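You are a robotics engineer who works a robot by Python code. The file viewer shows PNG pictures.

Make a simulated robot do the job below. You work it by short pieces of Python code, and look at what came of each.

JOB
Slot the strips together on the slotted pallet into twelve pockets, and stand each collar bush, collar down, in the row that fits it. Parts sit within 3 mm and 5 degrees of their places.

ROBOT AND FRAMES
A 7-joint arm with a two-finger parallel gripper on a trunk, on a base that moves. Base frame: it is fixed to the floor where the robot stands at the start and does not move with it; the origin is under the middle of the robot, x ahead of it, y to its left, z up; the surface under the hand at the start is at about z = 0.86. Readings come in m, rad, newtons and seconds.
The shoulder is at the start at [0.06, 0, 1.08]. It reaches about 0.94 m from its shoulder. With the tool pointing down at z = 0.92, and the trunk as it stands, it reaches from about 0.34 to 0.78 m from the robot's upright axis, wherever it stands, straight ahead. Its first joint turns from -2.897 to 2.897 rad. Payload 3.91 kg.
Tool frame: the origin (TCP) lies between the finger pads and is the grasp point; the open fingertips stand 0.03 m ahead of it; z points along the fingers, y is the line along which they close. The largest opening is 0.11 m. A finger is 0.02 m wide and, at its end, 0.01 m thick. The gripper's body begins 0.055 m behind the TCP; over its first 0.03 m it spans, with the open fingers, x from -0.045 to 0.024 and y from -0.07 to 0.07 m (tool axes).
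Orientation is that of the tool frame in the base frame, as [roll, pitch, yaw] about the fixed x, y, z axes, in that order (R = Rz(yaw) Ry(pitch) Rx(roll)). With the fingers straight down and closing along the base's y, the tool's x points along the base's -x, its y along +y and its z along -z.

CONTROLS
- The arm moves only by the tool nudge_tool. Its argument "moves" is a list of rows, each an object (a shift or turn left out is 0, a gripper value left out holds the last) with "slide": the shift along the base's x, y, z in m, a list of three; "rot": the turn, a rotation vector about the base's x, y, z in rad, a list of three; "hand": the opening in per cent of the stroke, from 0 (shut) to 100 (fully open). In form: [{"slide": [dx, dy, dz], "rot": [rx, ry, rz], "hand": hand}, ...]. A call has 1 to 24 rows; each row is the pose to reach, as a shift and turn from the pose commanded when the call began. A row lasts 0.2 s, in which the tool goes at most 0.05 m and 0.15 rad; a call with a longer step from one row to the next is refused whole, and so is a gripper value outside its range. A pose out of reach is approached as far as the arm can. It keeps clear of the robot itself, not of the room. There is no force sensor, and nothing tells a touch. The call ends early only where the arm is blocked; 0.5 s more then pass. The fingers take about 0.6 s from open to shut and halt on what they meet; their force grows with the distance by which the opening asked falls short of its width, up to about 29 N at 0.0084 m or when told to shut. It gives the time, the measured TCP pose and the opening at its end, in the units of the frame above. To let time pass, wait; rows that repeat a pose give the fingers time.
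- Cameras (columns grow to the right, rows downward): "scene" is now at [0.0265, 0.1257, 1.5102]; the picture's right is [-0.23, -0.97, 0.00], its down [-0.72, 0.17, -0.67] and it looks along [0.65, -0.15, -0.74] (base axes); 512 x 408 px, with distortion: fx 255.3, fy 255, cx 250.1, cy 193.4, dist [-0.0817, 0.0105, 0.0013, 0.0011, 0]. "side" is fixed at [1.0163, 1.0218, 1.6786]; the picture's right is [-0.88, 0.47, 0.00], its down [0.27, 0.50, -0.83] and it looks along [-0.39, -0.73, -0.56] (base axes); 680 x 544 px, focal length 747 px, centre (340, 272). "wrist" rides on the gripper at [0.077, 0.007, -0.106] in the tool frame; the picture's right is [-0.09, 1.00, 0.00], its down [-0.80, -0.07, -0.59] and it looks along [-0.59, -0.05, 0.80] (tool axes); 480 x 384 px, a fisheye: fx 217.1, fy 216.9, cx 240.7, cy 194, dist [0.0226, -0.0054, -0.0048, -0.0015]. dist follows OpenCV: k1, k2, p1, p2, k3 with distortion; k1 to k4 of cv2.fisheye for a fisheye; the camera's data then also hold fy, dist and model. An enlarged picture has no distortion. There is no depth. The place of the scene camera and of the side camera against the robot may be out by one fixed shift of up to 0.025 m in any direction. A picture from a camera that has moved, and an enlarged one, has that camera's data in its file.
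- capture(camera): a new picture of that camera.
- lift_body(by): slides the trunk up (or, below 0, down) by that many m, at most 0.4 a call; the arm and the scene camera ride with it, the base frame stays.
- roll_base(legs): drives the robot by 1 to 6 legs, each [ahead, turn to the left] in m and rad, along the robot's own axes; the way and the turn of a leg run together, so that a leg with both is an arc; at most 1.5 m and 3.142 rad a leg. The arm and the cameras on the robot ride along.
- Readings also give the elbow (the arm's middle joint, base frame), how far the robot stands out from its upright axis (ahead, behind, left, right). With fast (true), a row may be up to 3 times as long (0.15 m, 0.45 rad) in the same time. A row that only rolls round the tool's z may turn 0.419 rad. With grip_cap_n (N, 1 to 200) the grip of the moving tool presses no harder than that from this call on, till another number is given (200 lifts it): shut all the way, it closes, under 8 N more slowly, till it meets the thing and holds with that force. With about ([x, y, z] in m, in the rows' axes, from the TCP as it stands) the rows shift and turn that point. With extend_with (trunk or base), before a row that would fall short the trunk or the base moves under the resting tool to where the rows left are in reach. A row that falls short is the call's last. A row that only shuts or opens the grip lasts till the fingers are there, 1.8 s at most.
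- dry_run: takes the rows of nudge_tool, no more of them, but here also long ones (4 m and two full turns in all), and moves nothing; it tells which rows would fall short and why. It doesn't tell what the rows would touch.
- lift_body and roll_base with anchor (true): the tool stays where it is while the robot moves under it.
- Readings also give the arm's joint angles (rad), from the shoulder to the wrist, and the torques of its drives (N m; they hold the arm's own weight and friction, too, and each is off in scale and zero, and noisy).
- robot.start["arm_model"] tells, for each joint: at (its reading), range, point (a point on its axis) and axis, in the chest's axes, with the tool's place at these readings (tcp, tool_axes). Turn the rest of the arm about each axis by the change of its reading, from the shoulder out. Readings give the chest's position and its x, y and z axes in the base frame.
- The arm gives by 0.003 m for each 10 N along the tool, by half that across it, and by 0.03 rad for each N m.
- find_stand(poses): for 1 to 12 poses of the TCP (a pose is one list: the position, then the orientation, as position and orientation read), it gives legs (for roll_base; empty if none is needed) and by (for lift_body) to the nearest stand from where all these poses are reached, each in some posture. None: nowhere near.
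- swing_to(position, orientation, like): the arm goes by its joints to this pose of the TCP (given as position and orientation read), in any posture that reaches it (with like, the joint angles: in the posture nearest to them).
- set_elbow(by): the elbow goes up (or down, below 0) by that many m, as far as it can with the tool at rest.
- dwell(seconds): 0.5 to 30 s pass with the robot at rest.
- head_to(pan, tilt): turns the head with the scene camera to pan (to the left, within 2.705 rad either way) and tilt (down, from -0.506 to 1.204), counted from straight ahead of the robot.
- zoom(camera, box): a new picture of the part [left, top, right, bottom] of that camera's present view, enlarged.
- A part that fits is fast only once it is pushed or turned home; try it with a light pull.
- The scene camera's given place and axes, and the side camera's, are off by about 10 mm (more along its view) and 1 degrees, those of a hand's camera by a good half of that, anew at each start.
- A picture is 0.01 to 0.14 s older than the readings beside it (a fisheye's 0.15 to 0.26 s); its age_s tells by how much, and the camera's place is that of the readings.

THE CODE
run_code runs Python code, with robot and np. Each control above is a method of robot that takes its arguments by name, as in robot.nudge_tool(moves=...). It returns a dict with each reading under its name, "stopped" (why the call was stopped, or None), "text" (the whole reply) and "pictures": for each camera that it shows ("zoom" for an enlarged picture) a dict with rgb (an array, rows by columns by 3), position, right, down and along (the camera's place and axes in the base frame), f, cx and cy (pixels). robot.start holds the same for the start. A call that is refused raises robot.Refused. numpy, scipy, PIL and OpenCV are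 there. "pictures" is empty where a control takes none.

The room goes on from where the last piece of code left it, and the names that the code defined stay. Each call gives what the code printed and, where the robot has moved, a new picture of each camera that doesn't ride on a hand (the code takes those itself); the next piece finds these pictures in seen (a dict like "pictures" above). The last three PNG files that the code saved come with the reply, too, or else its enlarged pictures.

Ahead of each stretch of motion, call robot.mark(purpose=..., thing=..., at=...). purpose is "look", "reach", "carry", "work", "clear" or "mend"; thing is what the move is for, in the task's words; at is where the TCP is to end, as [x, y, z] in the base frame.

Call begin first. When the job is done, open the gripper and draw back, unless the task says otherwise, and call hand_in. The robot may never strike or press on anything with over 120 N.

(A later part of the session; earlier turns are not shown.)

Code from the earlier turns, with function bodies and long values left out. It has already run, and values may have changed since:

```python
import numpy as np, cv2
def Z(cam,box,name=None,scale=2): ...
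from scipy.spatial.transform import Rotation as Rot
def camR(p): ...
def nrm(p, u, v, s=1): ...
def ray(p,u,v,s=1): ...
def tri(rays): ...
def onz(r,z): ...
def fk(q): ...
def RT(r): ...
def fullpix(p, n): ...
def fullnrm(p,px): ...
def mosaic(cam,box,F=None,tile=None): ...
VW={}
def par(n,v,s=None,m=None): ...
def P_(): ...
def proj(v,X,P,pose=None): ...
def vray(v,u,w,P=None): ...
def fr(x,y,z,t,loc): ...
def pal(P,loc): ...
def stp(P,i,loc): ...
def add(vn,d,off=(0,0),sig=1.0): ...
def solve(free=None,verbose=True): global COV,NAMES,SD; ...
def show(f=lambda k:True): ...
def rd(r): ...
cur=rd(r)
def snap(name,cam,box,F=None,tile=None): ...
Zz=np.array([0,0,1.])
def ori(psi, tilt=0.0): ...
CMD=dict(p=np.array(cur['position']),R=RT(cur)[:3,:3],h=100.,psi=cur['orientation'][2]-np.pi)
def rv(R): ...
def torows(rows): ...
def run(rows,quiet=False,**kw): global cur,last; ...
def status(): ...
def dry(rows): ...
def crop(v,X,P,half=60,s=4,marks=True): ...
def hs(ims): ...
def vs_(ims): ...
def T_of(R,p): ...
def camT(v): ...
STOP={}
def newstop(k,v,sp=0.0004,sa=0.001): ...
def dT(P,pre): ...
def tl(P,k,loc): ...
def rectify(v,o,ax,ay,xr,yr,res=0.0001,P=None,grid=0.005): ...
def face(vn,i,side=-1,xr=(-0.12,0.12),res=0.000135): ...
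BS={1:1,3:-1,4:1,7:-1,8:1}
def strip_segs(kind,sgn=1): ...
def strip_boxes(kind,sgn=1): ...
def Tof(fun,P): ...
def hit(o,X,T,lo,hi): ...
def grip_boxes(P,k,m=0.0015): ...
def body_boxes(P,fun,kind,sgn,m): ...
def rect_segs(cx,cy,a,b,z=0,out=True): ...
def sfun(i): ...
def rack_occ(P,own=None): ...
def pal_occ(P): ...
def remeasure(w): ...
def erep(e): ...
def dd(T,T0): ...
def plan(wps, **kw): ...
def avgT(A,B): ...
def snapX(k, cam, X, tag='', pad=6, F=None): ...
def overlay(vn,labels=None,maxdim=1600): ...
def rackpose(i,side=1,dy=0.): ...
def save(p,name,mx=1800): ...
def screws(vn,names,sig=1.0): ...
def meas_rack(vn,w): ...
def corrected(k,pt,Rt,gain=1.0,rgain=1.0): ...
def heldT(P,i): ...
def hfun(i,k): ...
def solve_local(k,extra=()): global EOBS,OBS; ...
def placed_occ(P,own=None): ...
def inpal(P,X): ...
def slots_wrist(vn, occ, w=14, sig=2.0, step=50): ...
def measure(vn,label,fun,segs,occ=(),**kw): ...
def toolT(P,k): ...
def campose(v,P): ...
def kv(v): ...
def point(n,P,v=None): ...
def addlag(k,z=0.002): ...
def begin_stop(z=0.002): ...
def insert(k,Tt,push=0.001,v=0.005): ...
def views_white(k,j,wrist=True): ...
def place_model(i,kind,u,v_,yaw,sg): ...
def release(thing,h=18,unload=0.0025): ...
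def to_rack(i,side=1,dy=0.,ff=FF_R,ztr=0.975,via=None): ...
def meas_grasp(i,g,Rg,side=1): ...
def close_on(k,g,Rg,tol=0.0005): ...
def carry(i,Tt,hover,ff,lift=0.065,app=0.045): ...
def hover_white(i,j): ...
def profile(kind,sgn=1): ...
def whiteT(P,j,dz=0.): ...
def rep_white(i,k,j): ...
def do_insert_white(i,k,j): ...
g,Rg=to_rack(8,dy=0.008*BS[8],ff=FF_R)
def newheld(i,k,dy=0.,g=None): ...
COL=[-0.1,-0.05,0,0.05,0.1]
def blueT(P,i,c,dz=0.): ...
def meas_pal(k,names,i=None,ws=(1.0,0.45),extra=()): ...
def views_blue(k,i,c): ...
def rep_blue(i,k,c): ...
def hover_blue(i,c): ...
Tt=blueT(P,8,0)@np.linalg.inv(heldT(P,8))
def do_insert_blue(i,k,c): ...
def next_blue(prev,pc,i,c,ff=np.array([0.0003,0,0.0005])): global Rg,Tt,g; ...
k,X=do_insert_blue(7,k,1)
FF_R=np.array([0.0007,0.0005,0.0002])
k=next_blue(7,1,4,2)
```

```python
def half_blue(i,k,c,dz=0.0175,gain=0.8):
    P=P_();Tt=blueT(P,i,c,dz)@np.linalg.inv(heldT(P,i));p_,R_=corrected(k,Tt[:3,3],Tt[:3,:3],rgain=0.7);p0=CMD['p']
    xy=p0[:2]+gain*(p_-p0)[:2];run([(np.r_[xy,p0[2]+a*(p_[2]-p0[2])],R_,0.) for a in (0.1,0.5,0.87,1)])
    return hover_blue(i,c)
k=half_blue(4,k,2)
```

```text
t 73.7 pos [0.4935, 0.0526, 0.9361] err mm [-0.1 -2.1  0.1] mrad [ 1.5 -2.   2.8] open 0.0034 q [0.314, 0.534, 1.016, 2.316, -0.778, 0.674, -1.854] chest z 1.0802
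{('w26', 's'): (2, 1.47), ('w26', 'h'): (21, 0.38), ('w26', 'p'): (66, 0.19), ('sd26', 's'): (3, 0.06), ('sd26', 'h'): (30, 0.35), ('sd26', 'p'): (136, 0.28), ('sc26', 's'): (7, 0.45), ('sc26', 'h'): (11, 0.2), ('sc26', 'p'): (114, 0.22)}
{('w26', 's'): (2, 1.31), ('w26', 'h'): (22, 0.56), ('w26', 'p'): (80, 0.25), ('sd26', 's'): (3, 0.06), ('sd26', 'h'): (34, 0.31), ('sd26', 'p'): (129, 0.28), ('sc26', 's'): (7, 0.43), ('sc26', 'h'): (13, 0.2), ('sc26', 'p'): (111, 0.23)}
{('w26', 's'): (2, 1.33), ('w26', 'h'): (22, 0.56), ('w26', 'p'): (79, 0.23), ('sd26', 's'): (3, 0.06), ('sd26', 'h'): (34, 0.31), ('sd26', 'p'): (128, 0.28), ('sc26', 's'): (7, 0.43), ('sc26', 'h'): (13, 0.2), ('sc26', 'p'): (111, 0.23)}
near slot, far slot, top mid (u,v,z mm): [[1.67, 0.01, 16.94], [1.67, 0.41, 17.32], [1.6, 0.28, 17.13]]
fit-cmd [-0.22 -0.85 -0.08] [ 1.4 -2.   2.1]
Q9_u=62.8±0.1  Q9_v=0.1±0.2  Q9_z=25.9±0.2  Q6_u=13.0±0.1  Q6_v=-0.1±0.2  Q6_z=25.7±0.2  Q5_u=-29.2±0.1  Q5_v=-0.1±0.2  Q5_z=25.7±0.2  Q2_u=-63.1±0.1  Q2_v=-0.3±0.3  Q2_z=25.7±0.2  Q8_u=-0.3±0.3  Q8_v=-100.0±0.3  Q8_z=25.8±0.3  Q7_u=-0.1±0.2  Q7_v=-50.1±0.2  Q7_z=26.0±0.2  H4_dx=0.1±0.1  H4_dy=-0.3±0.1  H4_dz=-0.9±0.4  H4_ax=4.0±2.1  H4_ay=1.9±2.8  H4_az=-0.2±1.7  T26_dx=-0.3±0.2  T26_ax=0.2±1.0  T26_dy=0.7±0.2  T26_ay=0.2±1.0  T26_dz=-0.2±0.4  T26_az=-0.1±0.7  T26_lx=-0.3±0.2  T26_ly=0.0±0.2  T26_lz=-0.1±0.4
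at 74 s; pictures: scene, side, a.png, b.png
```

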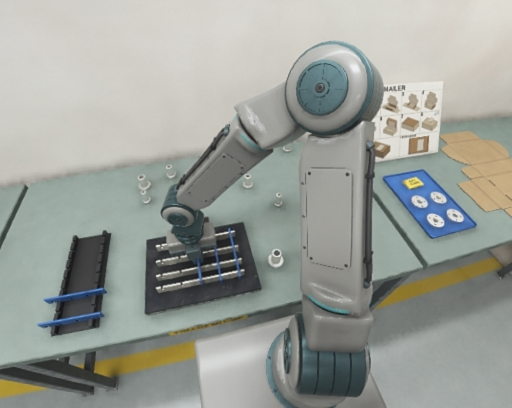

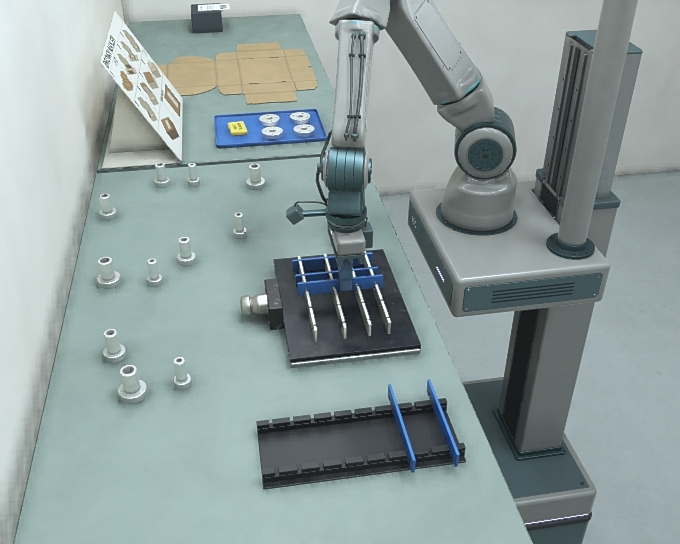

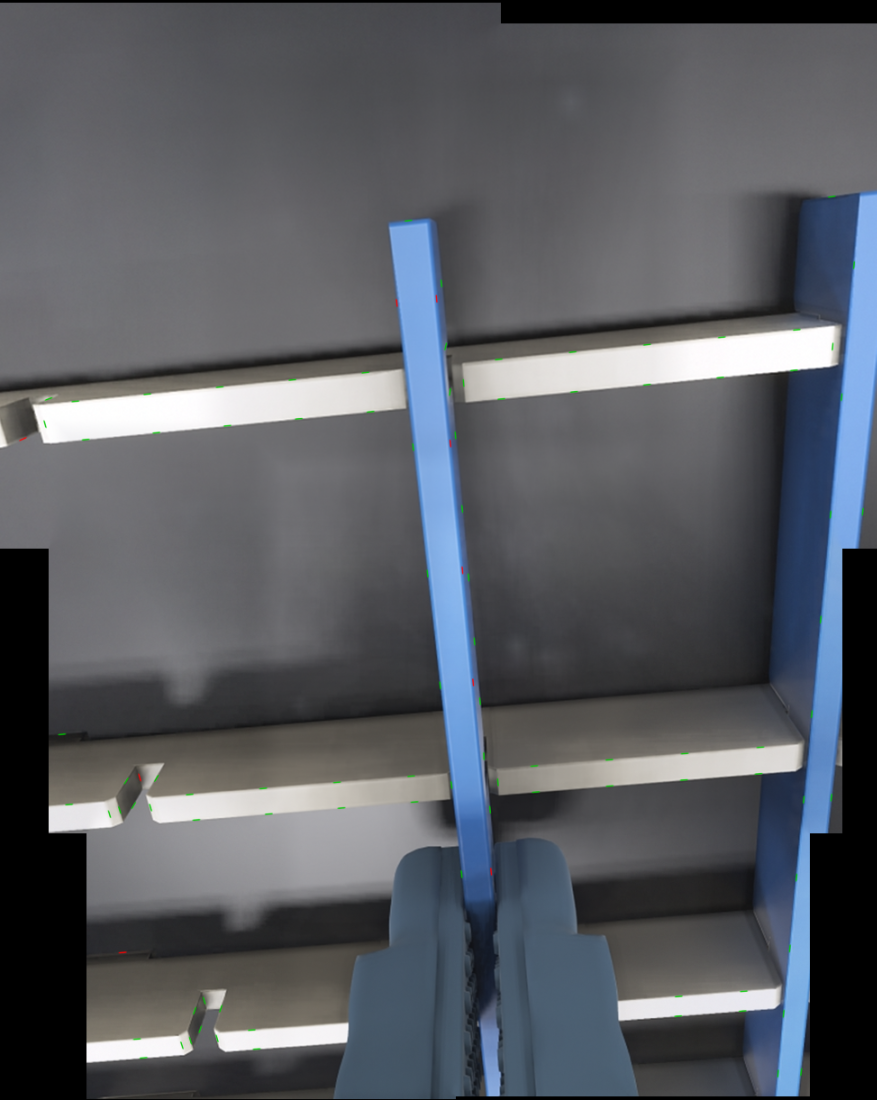

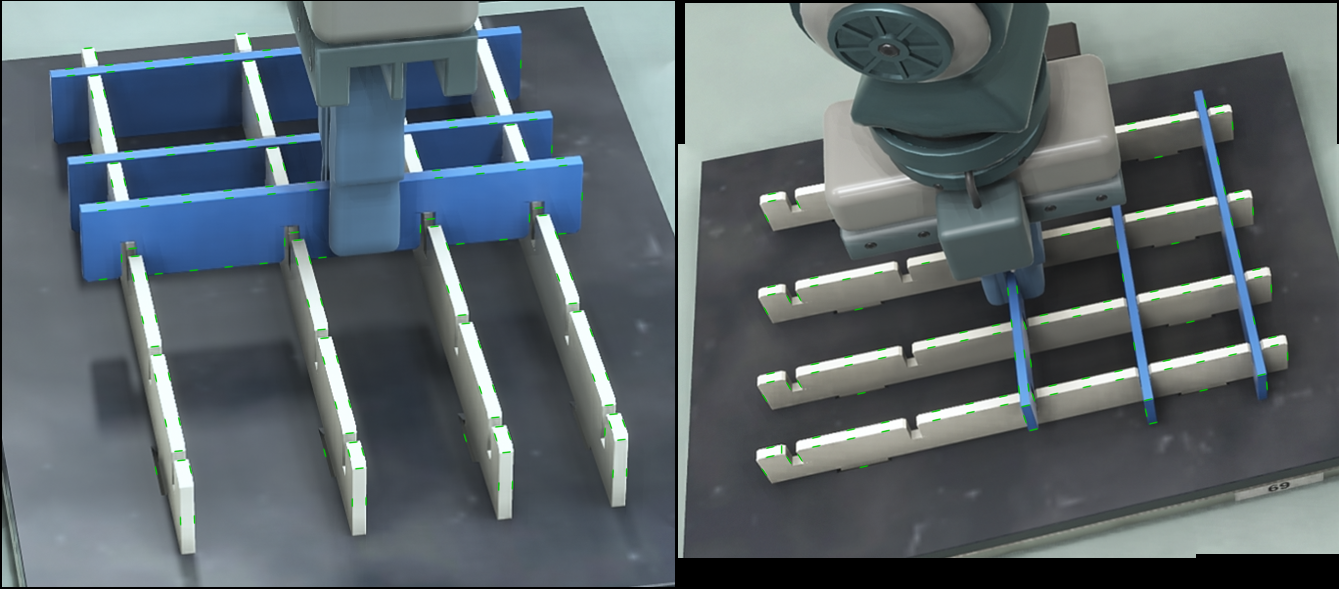

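```python
k,X=do_insert_blue(4,k,2)
```

```text
rows z [np.float64(-0.7), np.float64(-6.2), np.float64(-12.4), np.float64(-17.6), np.float64(-19.6)] xy corr [-1.57  0.22]
t 75.0 pos [0.4908, 0.0529, 0.9189] err mm [-1.3 -2.   2.5] mrad [ 2.1 -1.3  3.1] open 0.0034 q [0.267, 0.564, 0.956, 2.327, -0.833, 0.635, -1.805] chest z 1.0803
[0.98, -9.96, 2.97, -3.82, 0.09, 0.28, -0.05]
read-target [-0.59 -0.04 -0.29] [-0.2  0.5  1.4]
{('w27', 's'): (3, 2.91), ('w27', 'h'): (15, 0.17), ('w27', 'p'): (85, 0.52), ('sd27', 's'): (3, 0.04), ('sd27', 'h'): (28, 0.29), ('sd27', 'p'): (126, 0.3), ('sc27', 's'): (7, 0.48), ('sc27', 'h'): (8, 0.18), ('sc27', 'p'): (103, 0.23)}
{('w27', 's'): (3, 2.95), ('w27', 'h'): (17, 0.14), ('w27', 'p'): (87, 0.35), ('sd27', 's'): (3, 0.04), ('sd27', 'h'): (28, 0.32), ('sd27', 'p'): (126, 0.3), ('sc27', 's'): (7, 0.47), ('sc27', 'h'): (6, 0.17), ('sc27', 'p'): (104, 0.24)}
near slot, far slot, top mid (u,v,z mm): [[-0.22, 0.21, 0.02], [-0.22, 0.37, 0.05], [-0.23, 0.22, 0.03]]
H4_dx=0.0±0.1  H4_dy=-0.3±0.1  H4_dz=-0.6±0.4  H4_ax=3.2±2.2  H4_ay=-1.5±3.0  H4_az=-1.2±1.8  T27_lx=0.2±0.2  T27_ly=0.0±0.2  T27_lz=0.3±0.4
at 75 s; pictures: scene, side, c.png
```

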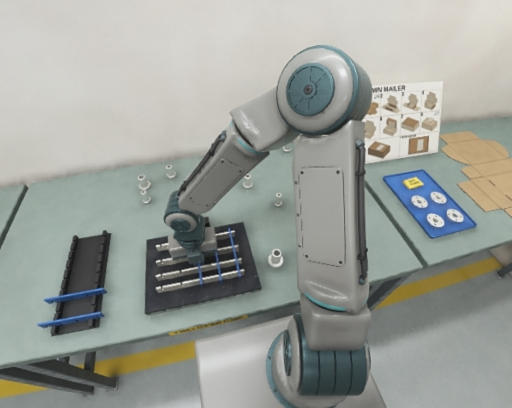

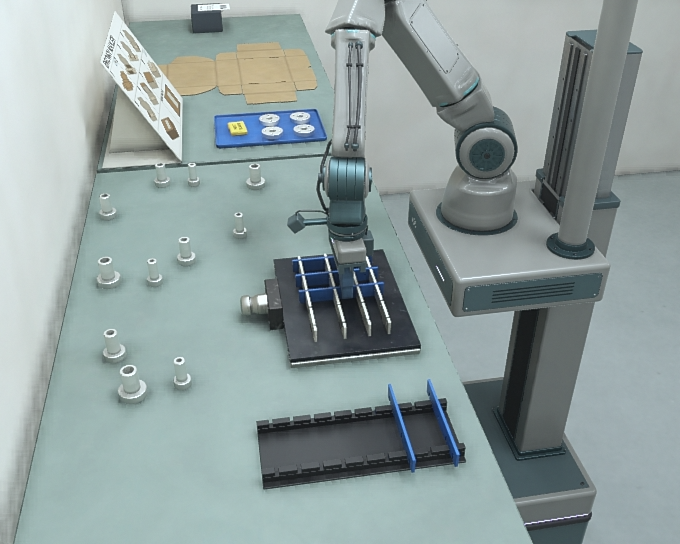

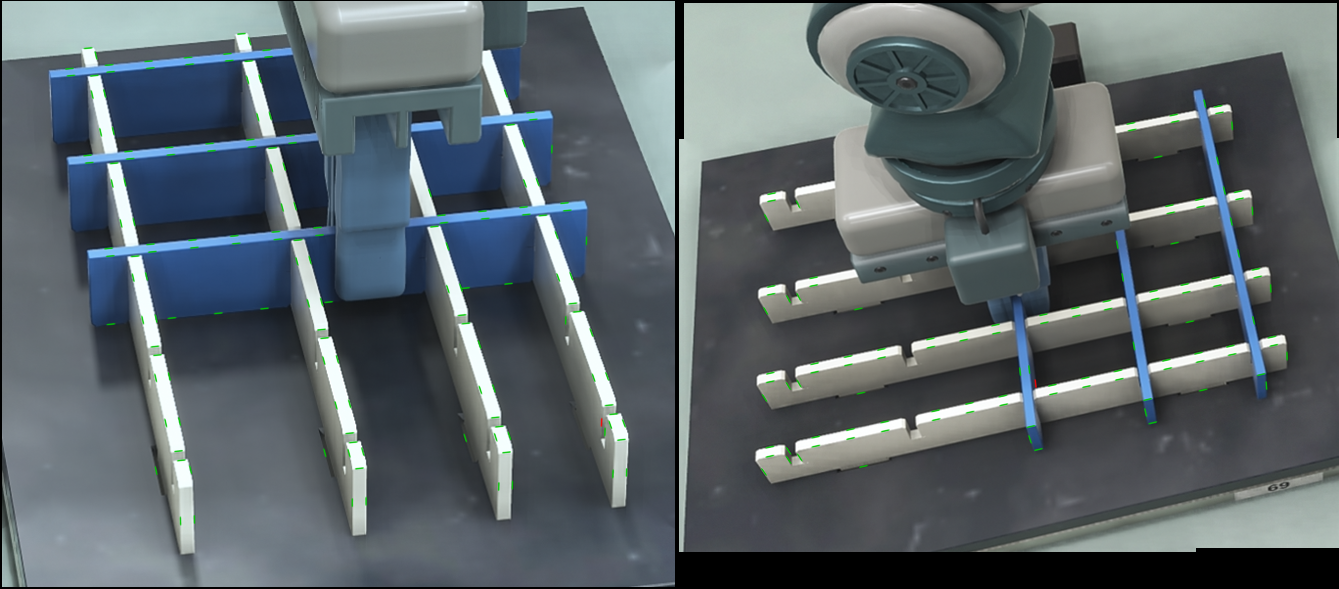

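```python
EM=np.array([-0.0005,-0.0003,-0.0002])
def corrected(k,pt,Rt,gain=0.35,rgain=0.5):
    F=toolT(P_(),k);e=EM+gain*(F[:3,3]-CMD['p']-EM);er=rv(F[:3,:3]@CMD['R'].T)*0.4
    return pt-e,Rot.from_rotvec(-er).as_matrix()@Rt
FF_R=np.array([0.0005,0.0004,0.0002])
k=next_blue(4,2,3,3,ff=-EM)
```

```text
t 75.7 pos [0.4917, 0.0538, 0.9163] err mm [-0.4 -1.1 -0.1] mrad [ 2.1 -1.3  3.1] open 0.0201 q [0.262, 0.567, 0.951, 2.328, -0.84, 0.63, -1.798] chest z 1.0801
19
t 79.9 pos [0.5684, 0.3669, 0.9104] err mm [-1.8 -1.  -0.1] mrad [-4.6 -1.2 -1.3] open 0.0201 q [-0.726, 0.859, 0.524, 1.506, -0.501, 0.916, -0.154] chest z 1.0802
{('w28', 'k'): (22, 1.23)}
{('w28', 'k'): (21, 0.38)}
grasp err u,v,z [-0.14 -0.35 -0.14] rot [-3.4  0.5 -1.4] fit-cmd [-0.74 -0.69 -0.34] lag 3.4
t 80.4 pos [0.5685, 0.3671, 0.9102] err mm [-1.7 -0.8 -0.3] mrad [-4.6 -1.2 -1.3] open 0.0033 q [-0.726, 0.859, 0.524, 1.504, -0.501, 0.916, -0.154] chest z 1.0802
every row is in reach
18
t 84.5 pos [0.5061, 0.1014, 0.9475] err mm [-1.8 -0.6 -0.5] mrad [-1.8 -0.5  4.5] open 0.0033 q [-0.463, 0.347, 0.223, 2.224, -0.14, 0.581, 0.791] chest z 1.0801
{('w29', 's'): (6, 1.12), ('w29', 'h'): (15, 0.2), ('w29', 'p'): (65, 0.2), ('sd29', 's'): (2, 0.07), ('sd29', 'h'): (28, 0.54), ('sd29', 'p'): (115, 0.28), ('sc29', 's'): (5, 0.44), ('sc29', 'h'): (9, 0.42), ('sc29', 'p'): (111, 0.21)}
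{('w29', 's'): (6, 1.04), ('w29', 'h'): (18, 0.39), ('w29', 'p'): (70, 0.21), ('sd29', 's'): (2, 0.07), ('sd29', 'h'): (34, 0.49), ('sd29', 'p'): (112, 0.28), ('sc29', 's'): (5, 0.45), ('sc29', 'h'): (10, 0.22), ('sc29', 'p'): (113, 0.21)}
{('w29', 's'): (6, 1.05), ('w29', 'h'): (18, 0.38), ('w29', 'p'): (70, 0.2), ('sd29', 's'): (2, 0.07), ('sd29', 'h'): (34, 0.54), ('sd29', 'p'): (112, 0.28), ('sc29', 's'): (5, 0.46), ('sc29', 'h'): (10, 0.22), ('sc29', 'p'): (113, 0.22)}
near slot, far slot, top mid (u,v,z mm): [[-1.6, -1.09, 28.63], [-1.6, -0.26, 29.1], [-1.69, -0.72, 28.86]]
fit-cmd [-1.82 -0.44 -0.37] [-1.4 -1.2  5.1]
Q9_u=62.9±0.1  Q9_v=0.0±0.4  Q9_z=25.8±0.3  Q6_u=12.9±0.1  Q6_v=0.1±0.2  Q6_z=25.8±0.2  Q5_u=-29.1±0.2  Q5_v=0.0±0.2  Q5_z=25.7±0.4  Q2_u=-63.1±0.1  Q2_v=-0.0±0.2  Q2_z=25.7±0.3  Q8_u=-0.1±0.5  Q8_v=-99.9±0.3  Q8_z=25.8±0.4  Q7_u=-0.1±0.2  Q7_v=-50.0±0.3  Q7_z=26.0±0.3  Q4_u=-0.3±0.3  Q4_v=0.1±0.2  Q4_z=26.0±0.2  H3_dx=0.1±0.1  H3_dy=-0.1±0.1  H3_dz=-0.8±0.4  H3_ax=2.2±2.4  H3_ay=2.9±3.1  H3_az=1.5±2.4  T29_dx=-0.1±0.2  T29_ax=0.2±1.0  T29_dy=0.1±0.2  T29_ay=-0.1±1.0  T29_dz=-0.3±0.4  T29_az=0.0±0.8  T29_lx=0.1±0.2  T29_ly=0.1±0.2  T29_lz=0.7±0.5
at 84 s; pictures: scene, side, a.png, b.png
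```

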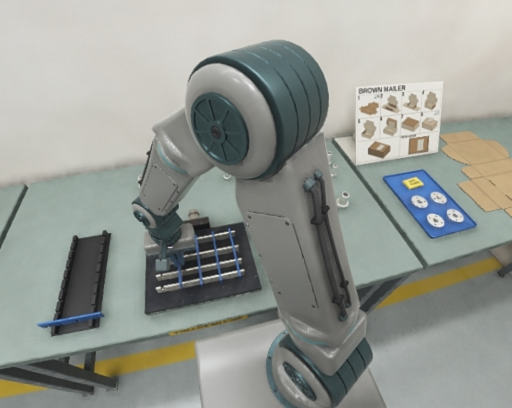

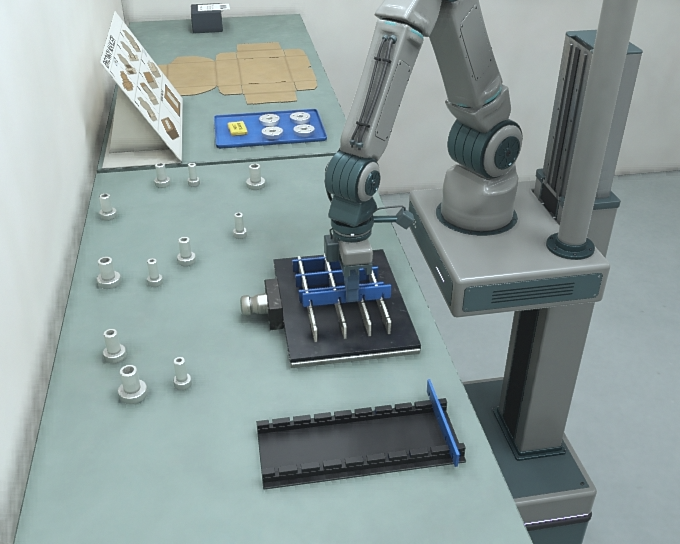

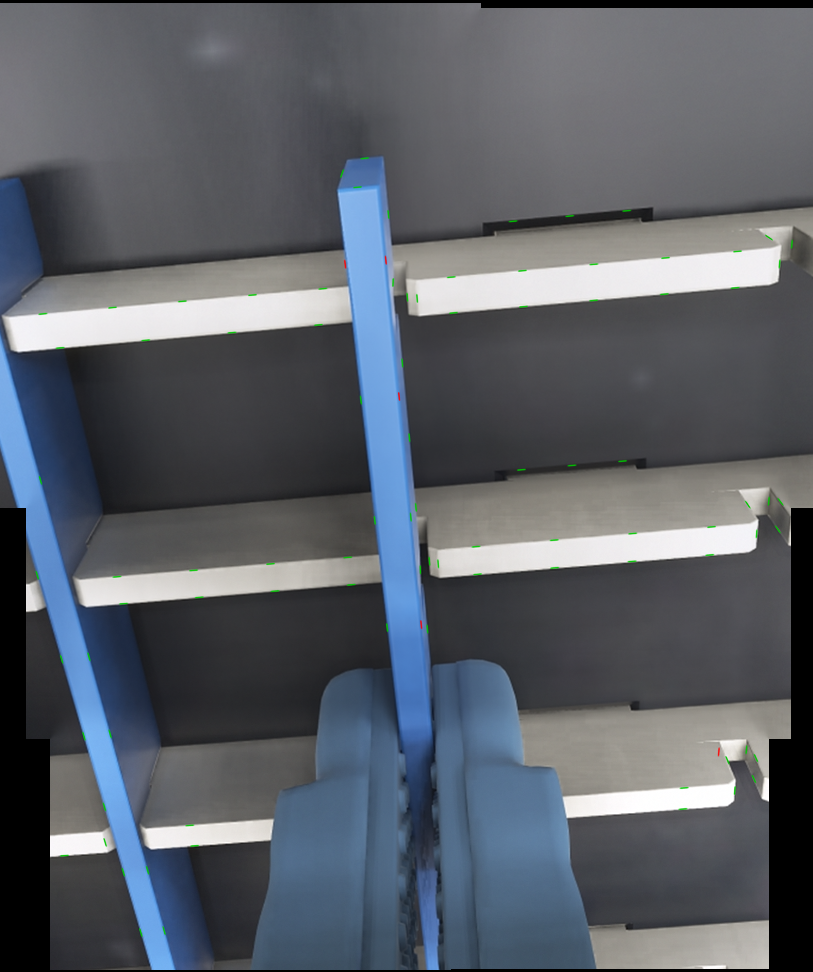

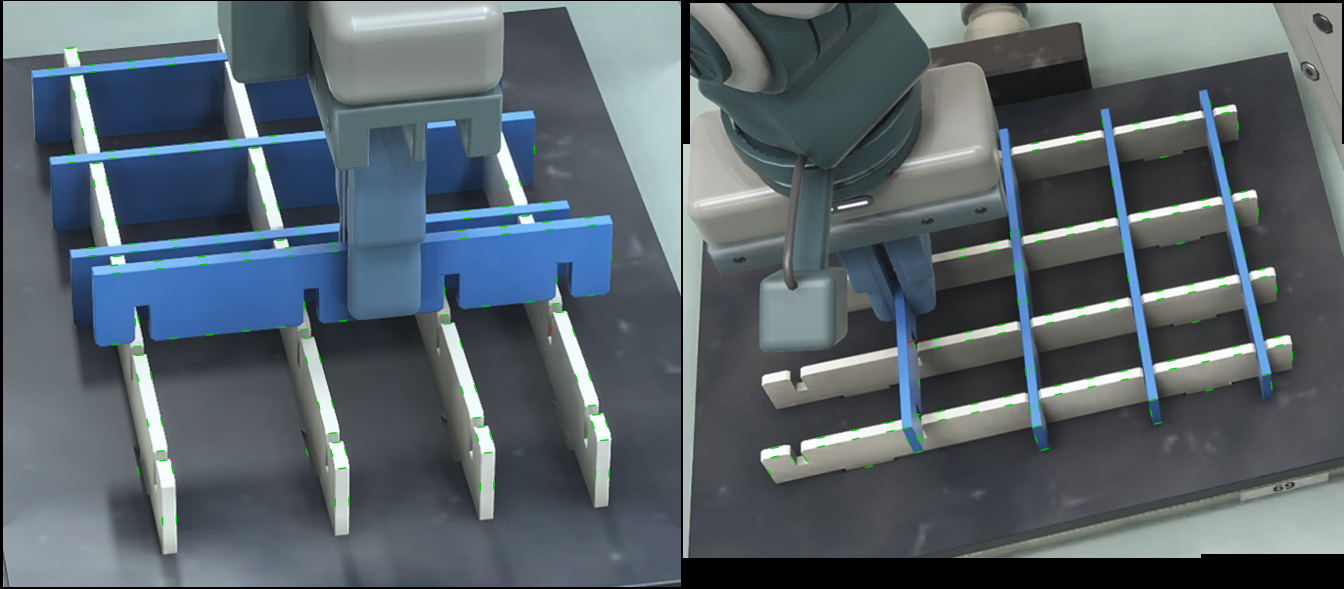

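```python
k,X=do_insert_blue(3,k,3)
assert np.abs(X[:,2]).max()<0.0008 and np.abs(X[:,:2]).max()<0.0013
k=next_blue(3,3,1,4,ff=np.array([0.001,0.0004,0.0004]))
```

```text
rows z [np.float64(-0.7), np.float64(-6.7), np.float64(-12.9), np.float64(-19.7), np.float64(-25.7), np.float64(-29.9), np.float64(-31.4)] xy corr [1.04 0.12]
t 86.0 pos [0.5078, 0.1001, 0.9182] err mm [-1.2 -2.   1.6] mrad [ 2.7 -1.8  3. ] open 0.0033 q [-0.483, 0.419, 0.201, 2.229, -0.164, 0.508, 0.82] chest z 1.0802
[-0.32, -12.84, 0.38, -4.59, -0.04, -0.46, 0.04]
read-target [ 0.18 -0.96  0.01] [ 3.7 -1.4  0. ]
{('w30', 's'): (6, 0.58), ('w30', 'h'): (14, 0.57), ('w30', 'p'): (68, 0.83), ('sd30', 's'): (4, 0.25), ('sd30', 'h'): (27, 0.36), ('sd30', 'p'): (111, 0.32), ('sc30', 's'): (5, 0.52), ('sc30', 'h'): (6, 0.88), ('sc30', 'p'): (98, 0.21)}
{('w30', 's'): (6, 0.21), ('w30', 'h'): (14, 0.31), ('w30', 'p'): (75, 0.56), ('sd30', 's'): (4, 0.25), ('sd30', 'h'): (28, 0.34), ('sd30', 'p'): (108, 0.32), ('sc30', 's'): (5, 0.54), ('sc30', 'h'): (6, 0.3), ('sc30', 'p'): (97, 0.21)}
near slot, far slot, top mid (u,v,z mm): [[-0.19, 0.2, 0.01], [-0.19, 0.15, 0.08], [-0.21, 0.12, 0.04]]
H3_dx=0.1±0.1  H3_dy=-0.2±0.1  H3_dz=-0.5±0.4  H3_ax=1.7±2.6  H3_ay=0.8±3.2  H3_az=0.7±2.5  T30_lx=-0.0±0.2  T30_ly=-0.1±0.2  T30_lz=0.4±0.4
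t 86.6 pos [0.5079, 0.101, 0.9168] err mm [-1.1 -1.1  0.2] mrad [3.3 0.1 3. ] open 0.0202 q [-0.485, 0.422, 0.201, 2.229, -0.164, 0.504, 0.82] chest z 1.0801
19
t 90.8 pos [0.5144, 0.4021, 0.911] err mm [-1.9 -0.3  0.5] mrad [ 0.5 -1.8 -1.3] open 0.0202 q [-0.806, 0.838, 0.552, 1.566, -0.527, 0.888, -0.014] chest z 1.0806
{('w31', 'k'): (25, 0.81)}
{('w31', 'k'): (24, 0.51)}
grasp err u,v,z [-0.44 -0.23 -0.15] rot [ 0.6 -1.7 -2.2] fit-cmd [-0.99 -0.48 -0.35] lag 3.8
t 91.8 pos [0.5153, 0.4018, 0.9113] err mm [-1.  -0.6  0.8] mrad [ 1.4 -2.1 -1.3] open 0.0032 q [-0.806, 0.836, 0.553, 1.564, -0.527, 0.89, -0.014] chest z 1.0806
every row is in reach
18
t 95.8 pos [0.524, 0.1482, 0.9488] err mm [-0.6 -1.3  0.6] mrad [5.  3.6 0.1] open 0.0032 q [0.052, 0.637, 1.007, 2.105, -0.756, 0.815, -1.707] chest z 1.0802
{('w32', 's'): (4, 0.55), ('w32', 'h'): (22, 1.0), ('w32', 'p'): (50, 0.14), ('sd32', 's'): (3, 0.26), ('sd32', 'h'): (29, 2.92), ('sd32', 'p'): (110, 0.24), ('sc32', 's'): (7, 0.43), ('sc32', 'h'): (17, 0.36), ('sc32', 'p'): (155, 0.22)}
{('w32', 's'): (4, 0.45), ('w32', 'h'): (16, 0.24), ('w32', 'p'): (52, 0.2), ('sd32', 's'): (3, 0.26), ('sd32', 'h'): (22, 0.5), ('sd32', 'p'): (106, 0.24), ('sc32', 's'): (7, 0.34), ('sc32', 'h'): (17, 0.37), ('sc32', 'p'): (159, 0.22)}
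{('w32', 's'): (4, 0.47), ('w32', 'h'): (19, 0.34), ('w32', 'p'): (53, 0.2), ('sd32', 's'): (3, 0.26), ('sd32', 'h'): (34, 0.5), ('sd32', 'p'): (105, 0.24), ('sc32', 's'): (7, 0.31), ('sc32', 'h'): (17, 0.47), ('sc32', 'p'): (160, 0.21)}
near slot, far slot, top mid (u,v,z mm): [[1.69, 0.94, 29.58], [1.69, 0.62, 29.06], [1.79, 0.71, 29.32]]
fit-cmd [ 0.55 -0.24  0.23] [ 3.6  3.6 -1.6]
Q9_u=62.9±0.1  Q9_v=0.0±0.2  Q9_z=25.8±0.2  Q6_u=12.8±0.1  Q6_v=-0.0±0.2  Q6_z=25.8±0.2  Q5_u=-29.2±0.2  Q5_v=0.1±0.3  Q5_z=25.8±0.5  Q2_u=-63.3±0.2  Q2_v=0.0±0.3  Q2_z=25.8±0.4  Q8_u=0.0±0.5  Q8_v=-100.1±0.3  Q8_z=25.2±1.4  Q7_u=-0.1±0.4  Q7_v=-50.2±0.3  Q7_z=25.8±0.3  Q4_u=-0.1±0.2  Q4_v=-0.1±0.2  Q4_z=25.8±0.2  Q3_u=-0.4±0.3  Q3_v=50.2±0.2  Q3_z=25.8±0.2  H1_dx=0.1±0.1  H1_dy=-0.1±0.1  H1_dz=-1.1±0.4  H1_ax=-0.5±2.1  H1_ay=-0.6±2.8  H1_az=-1.0±1.7  T32_dx=0.6±0.2  T32_ax=0.0±1.0  T32_dy=0.1±0.2  T32_ay=-0.1±1.0  T32_dz=-0.3±0.4  T32_az=-0.4±0.9  T32_lx=-0.4±0.2  T32_ly=-0.3±0.2  T32_lz=2.1±0.6
at 96 s; pictures: scene, side, c.png, a.png, b.png
```

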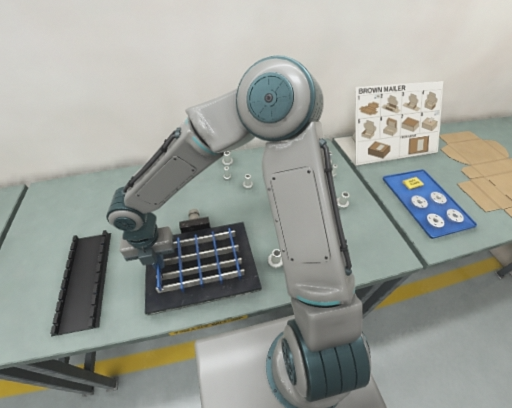

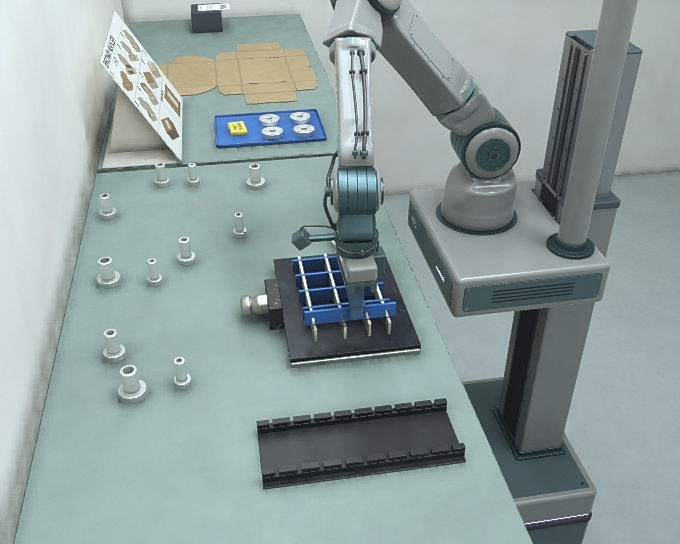

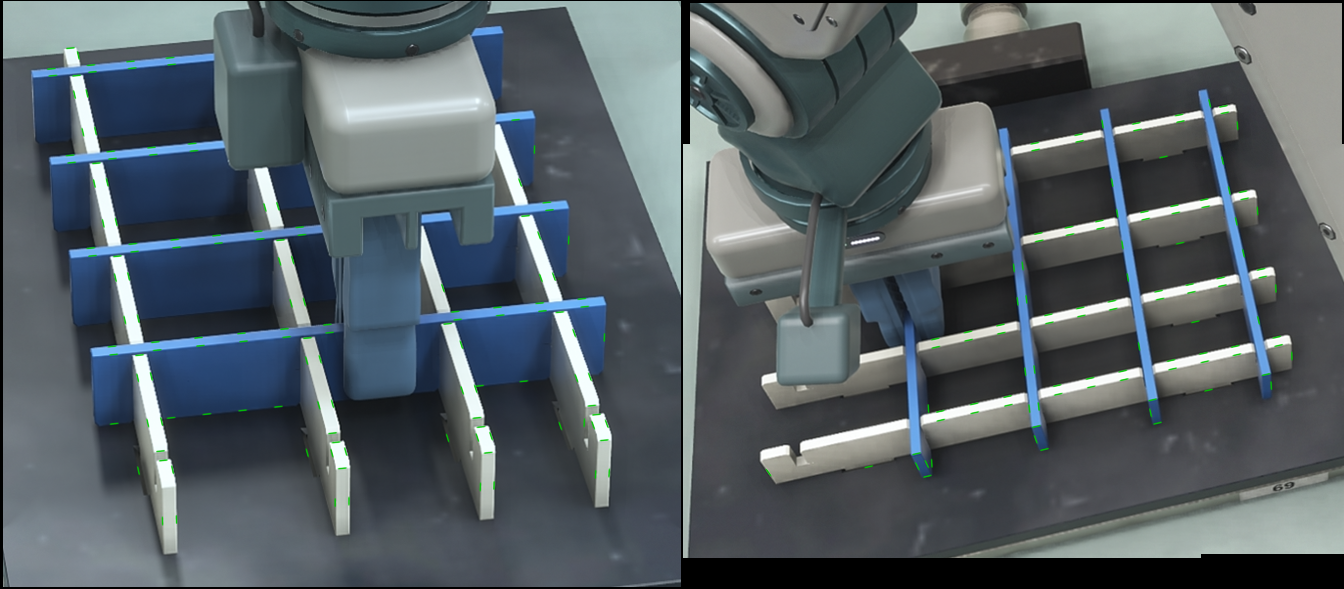

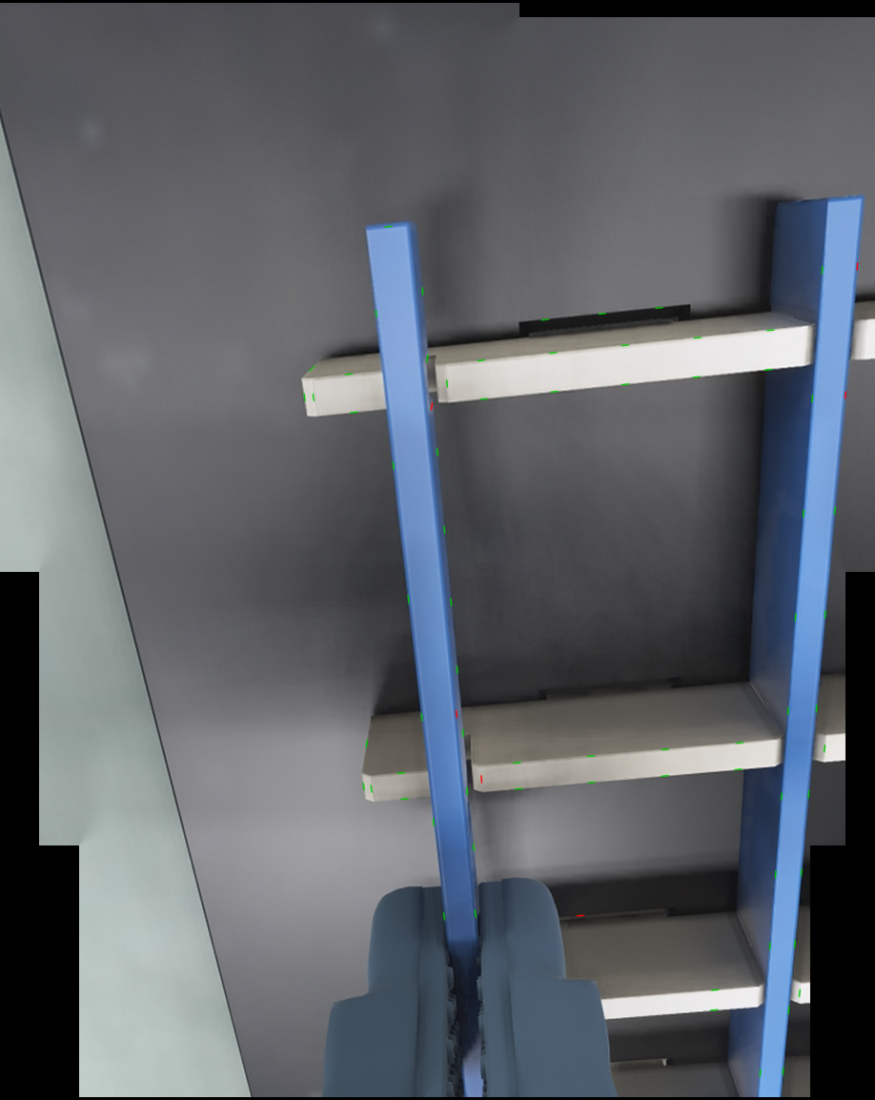

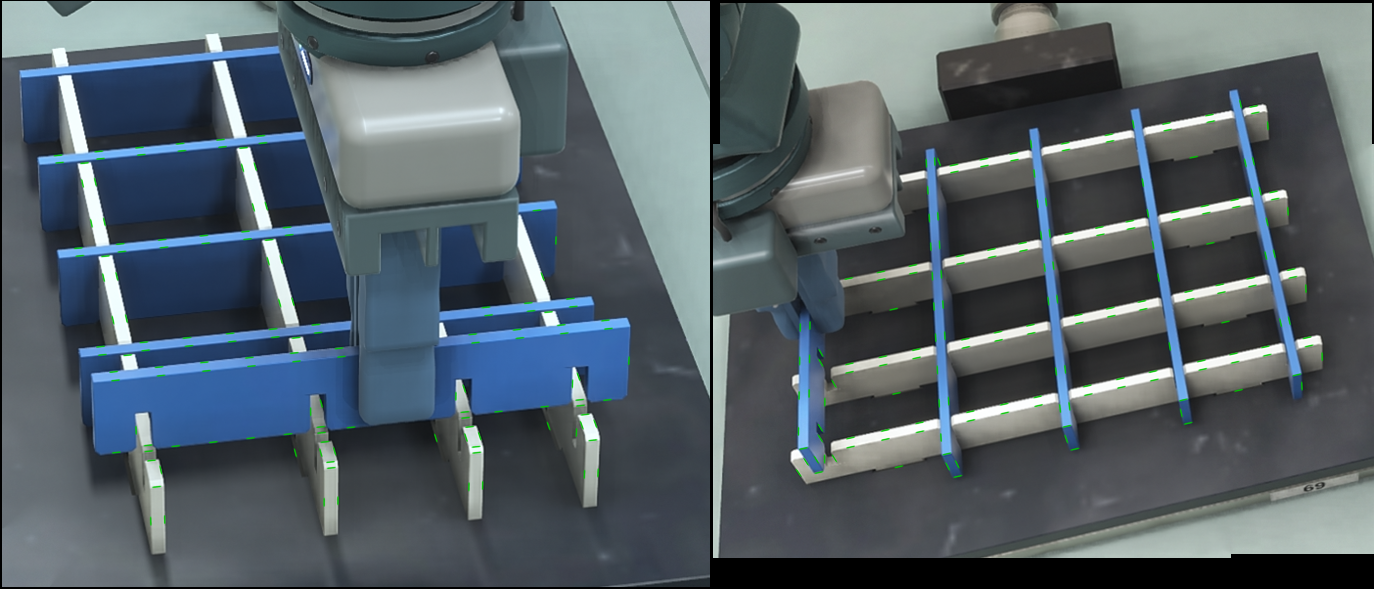

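```python
k,X=do_insert_blue(1,k,4)
P=P_();ims=[]
for b in 'ADKLCFHIBEGJ':
    v=VW['sd0'];o=np.array([P['bx'+b],P['by'+b],0.8612]);d=o-campose(v,P)[1];d[2]=0;d/=np.linalg.norm(d);ax=np.cross(d,Zz)
    ims.append(rectify(v,o,ax,Zz,(-0.026,0.026),(-0.02,0.065),0.00012,grid=0.005))
save(vs_([hs(ims[i:i+4]) for i in (0,4)]),'a.png');save(hs(ims[8:]),'b.png');print(P['tz']+P['bh'])
```

```text
rows z [np.float64(-0.7), np.float64(-6.7), np.float64(-12.9), np.float64(-19.7), np.float64(-25.9), np.float64(-30.1), np.float64(-31.6)] xy corr [-1.29 -0.05]
t 97.4 pos [0.522, 0.1493, 0.9189] err mm [-1.3 -0.2  2.3] mrad [7.8 1.  2.5] open 0.0032 q [-0.002, 0.679, 0.937, 2.128, -0.829, 0.752, -1.653] chest z 1.0804
[-0.54, -11.07, 3.03, -2.26, 0.14, 0.05, -0.09]
read-target [-1.34  0.55 -0.09] [ 5.2 -0.2  2.7]
{('w33', 's'): (8, 8.8), ('w33', 'h'): (17, 0.22), ('w33', 'p'): (38, 2.71), ('sd33', 'h'): (30, 0.34), ('sd33', 'p'): (81, 0.26), ('sc33', 's'): (7, 0.63), ('sc33', 'h'): (14, 0.32), ('sc33', 'p'): (154, 0.23)}
{('w33', 's'): (7, 4.11), ('w33', 'h'): (19, 0.26), ('w33', 'p'): (32, 0.63), ('sd33', 'h'): (30, 0.34), ('sd33', 'p'): (81, 0.26), ('sc33', 's'): (7, 0.62), ('sc33', 'h'): (13, 0.08), ('sc33', 'p'): (154, 0.23)}
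near slot, far slot, top mid (u,v,z mm): [[-0.42, -0.15, -0.02], [-0.42, 0.34, 0.05], [-0.43, -0.04, 0.02]]
H1_dx=-0.1±0.1  H1_dy=-0.4±0.1  H1_dz=-0.8±0.4  H1_ax=-2.4±2.1  H1_ay=-0.7±2.8  H1_az=-0.1±1.6  T33_lx=-0.1±0.2  T33_ly=0.0±0.2  T33_lz=0.5±0.4
0.9110927333384174
at 97 s; pictures: scene, side, c.png, a.png, b.png
```

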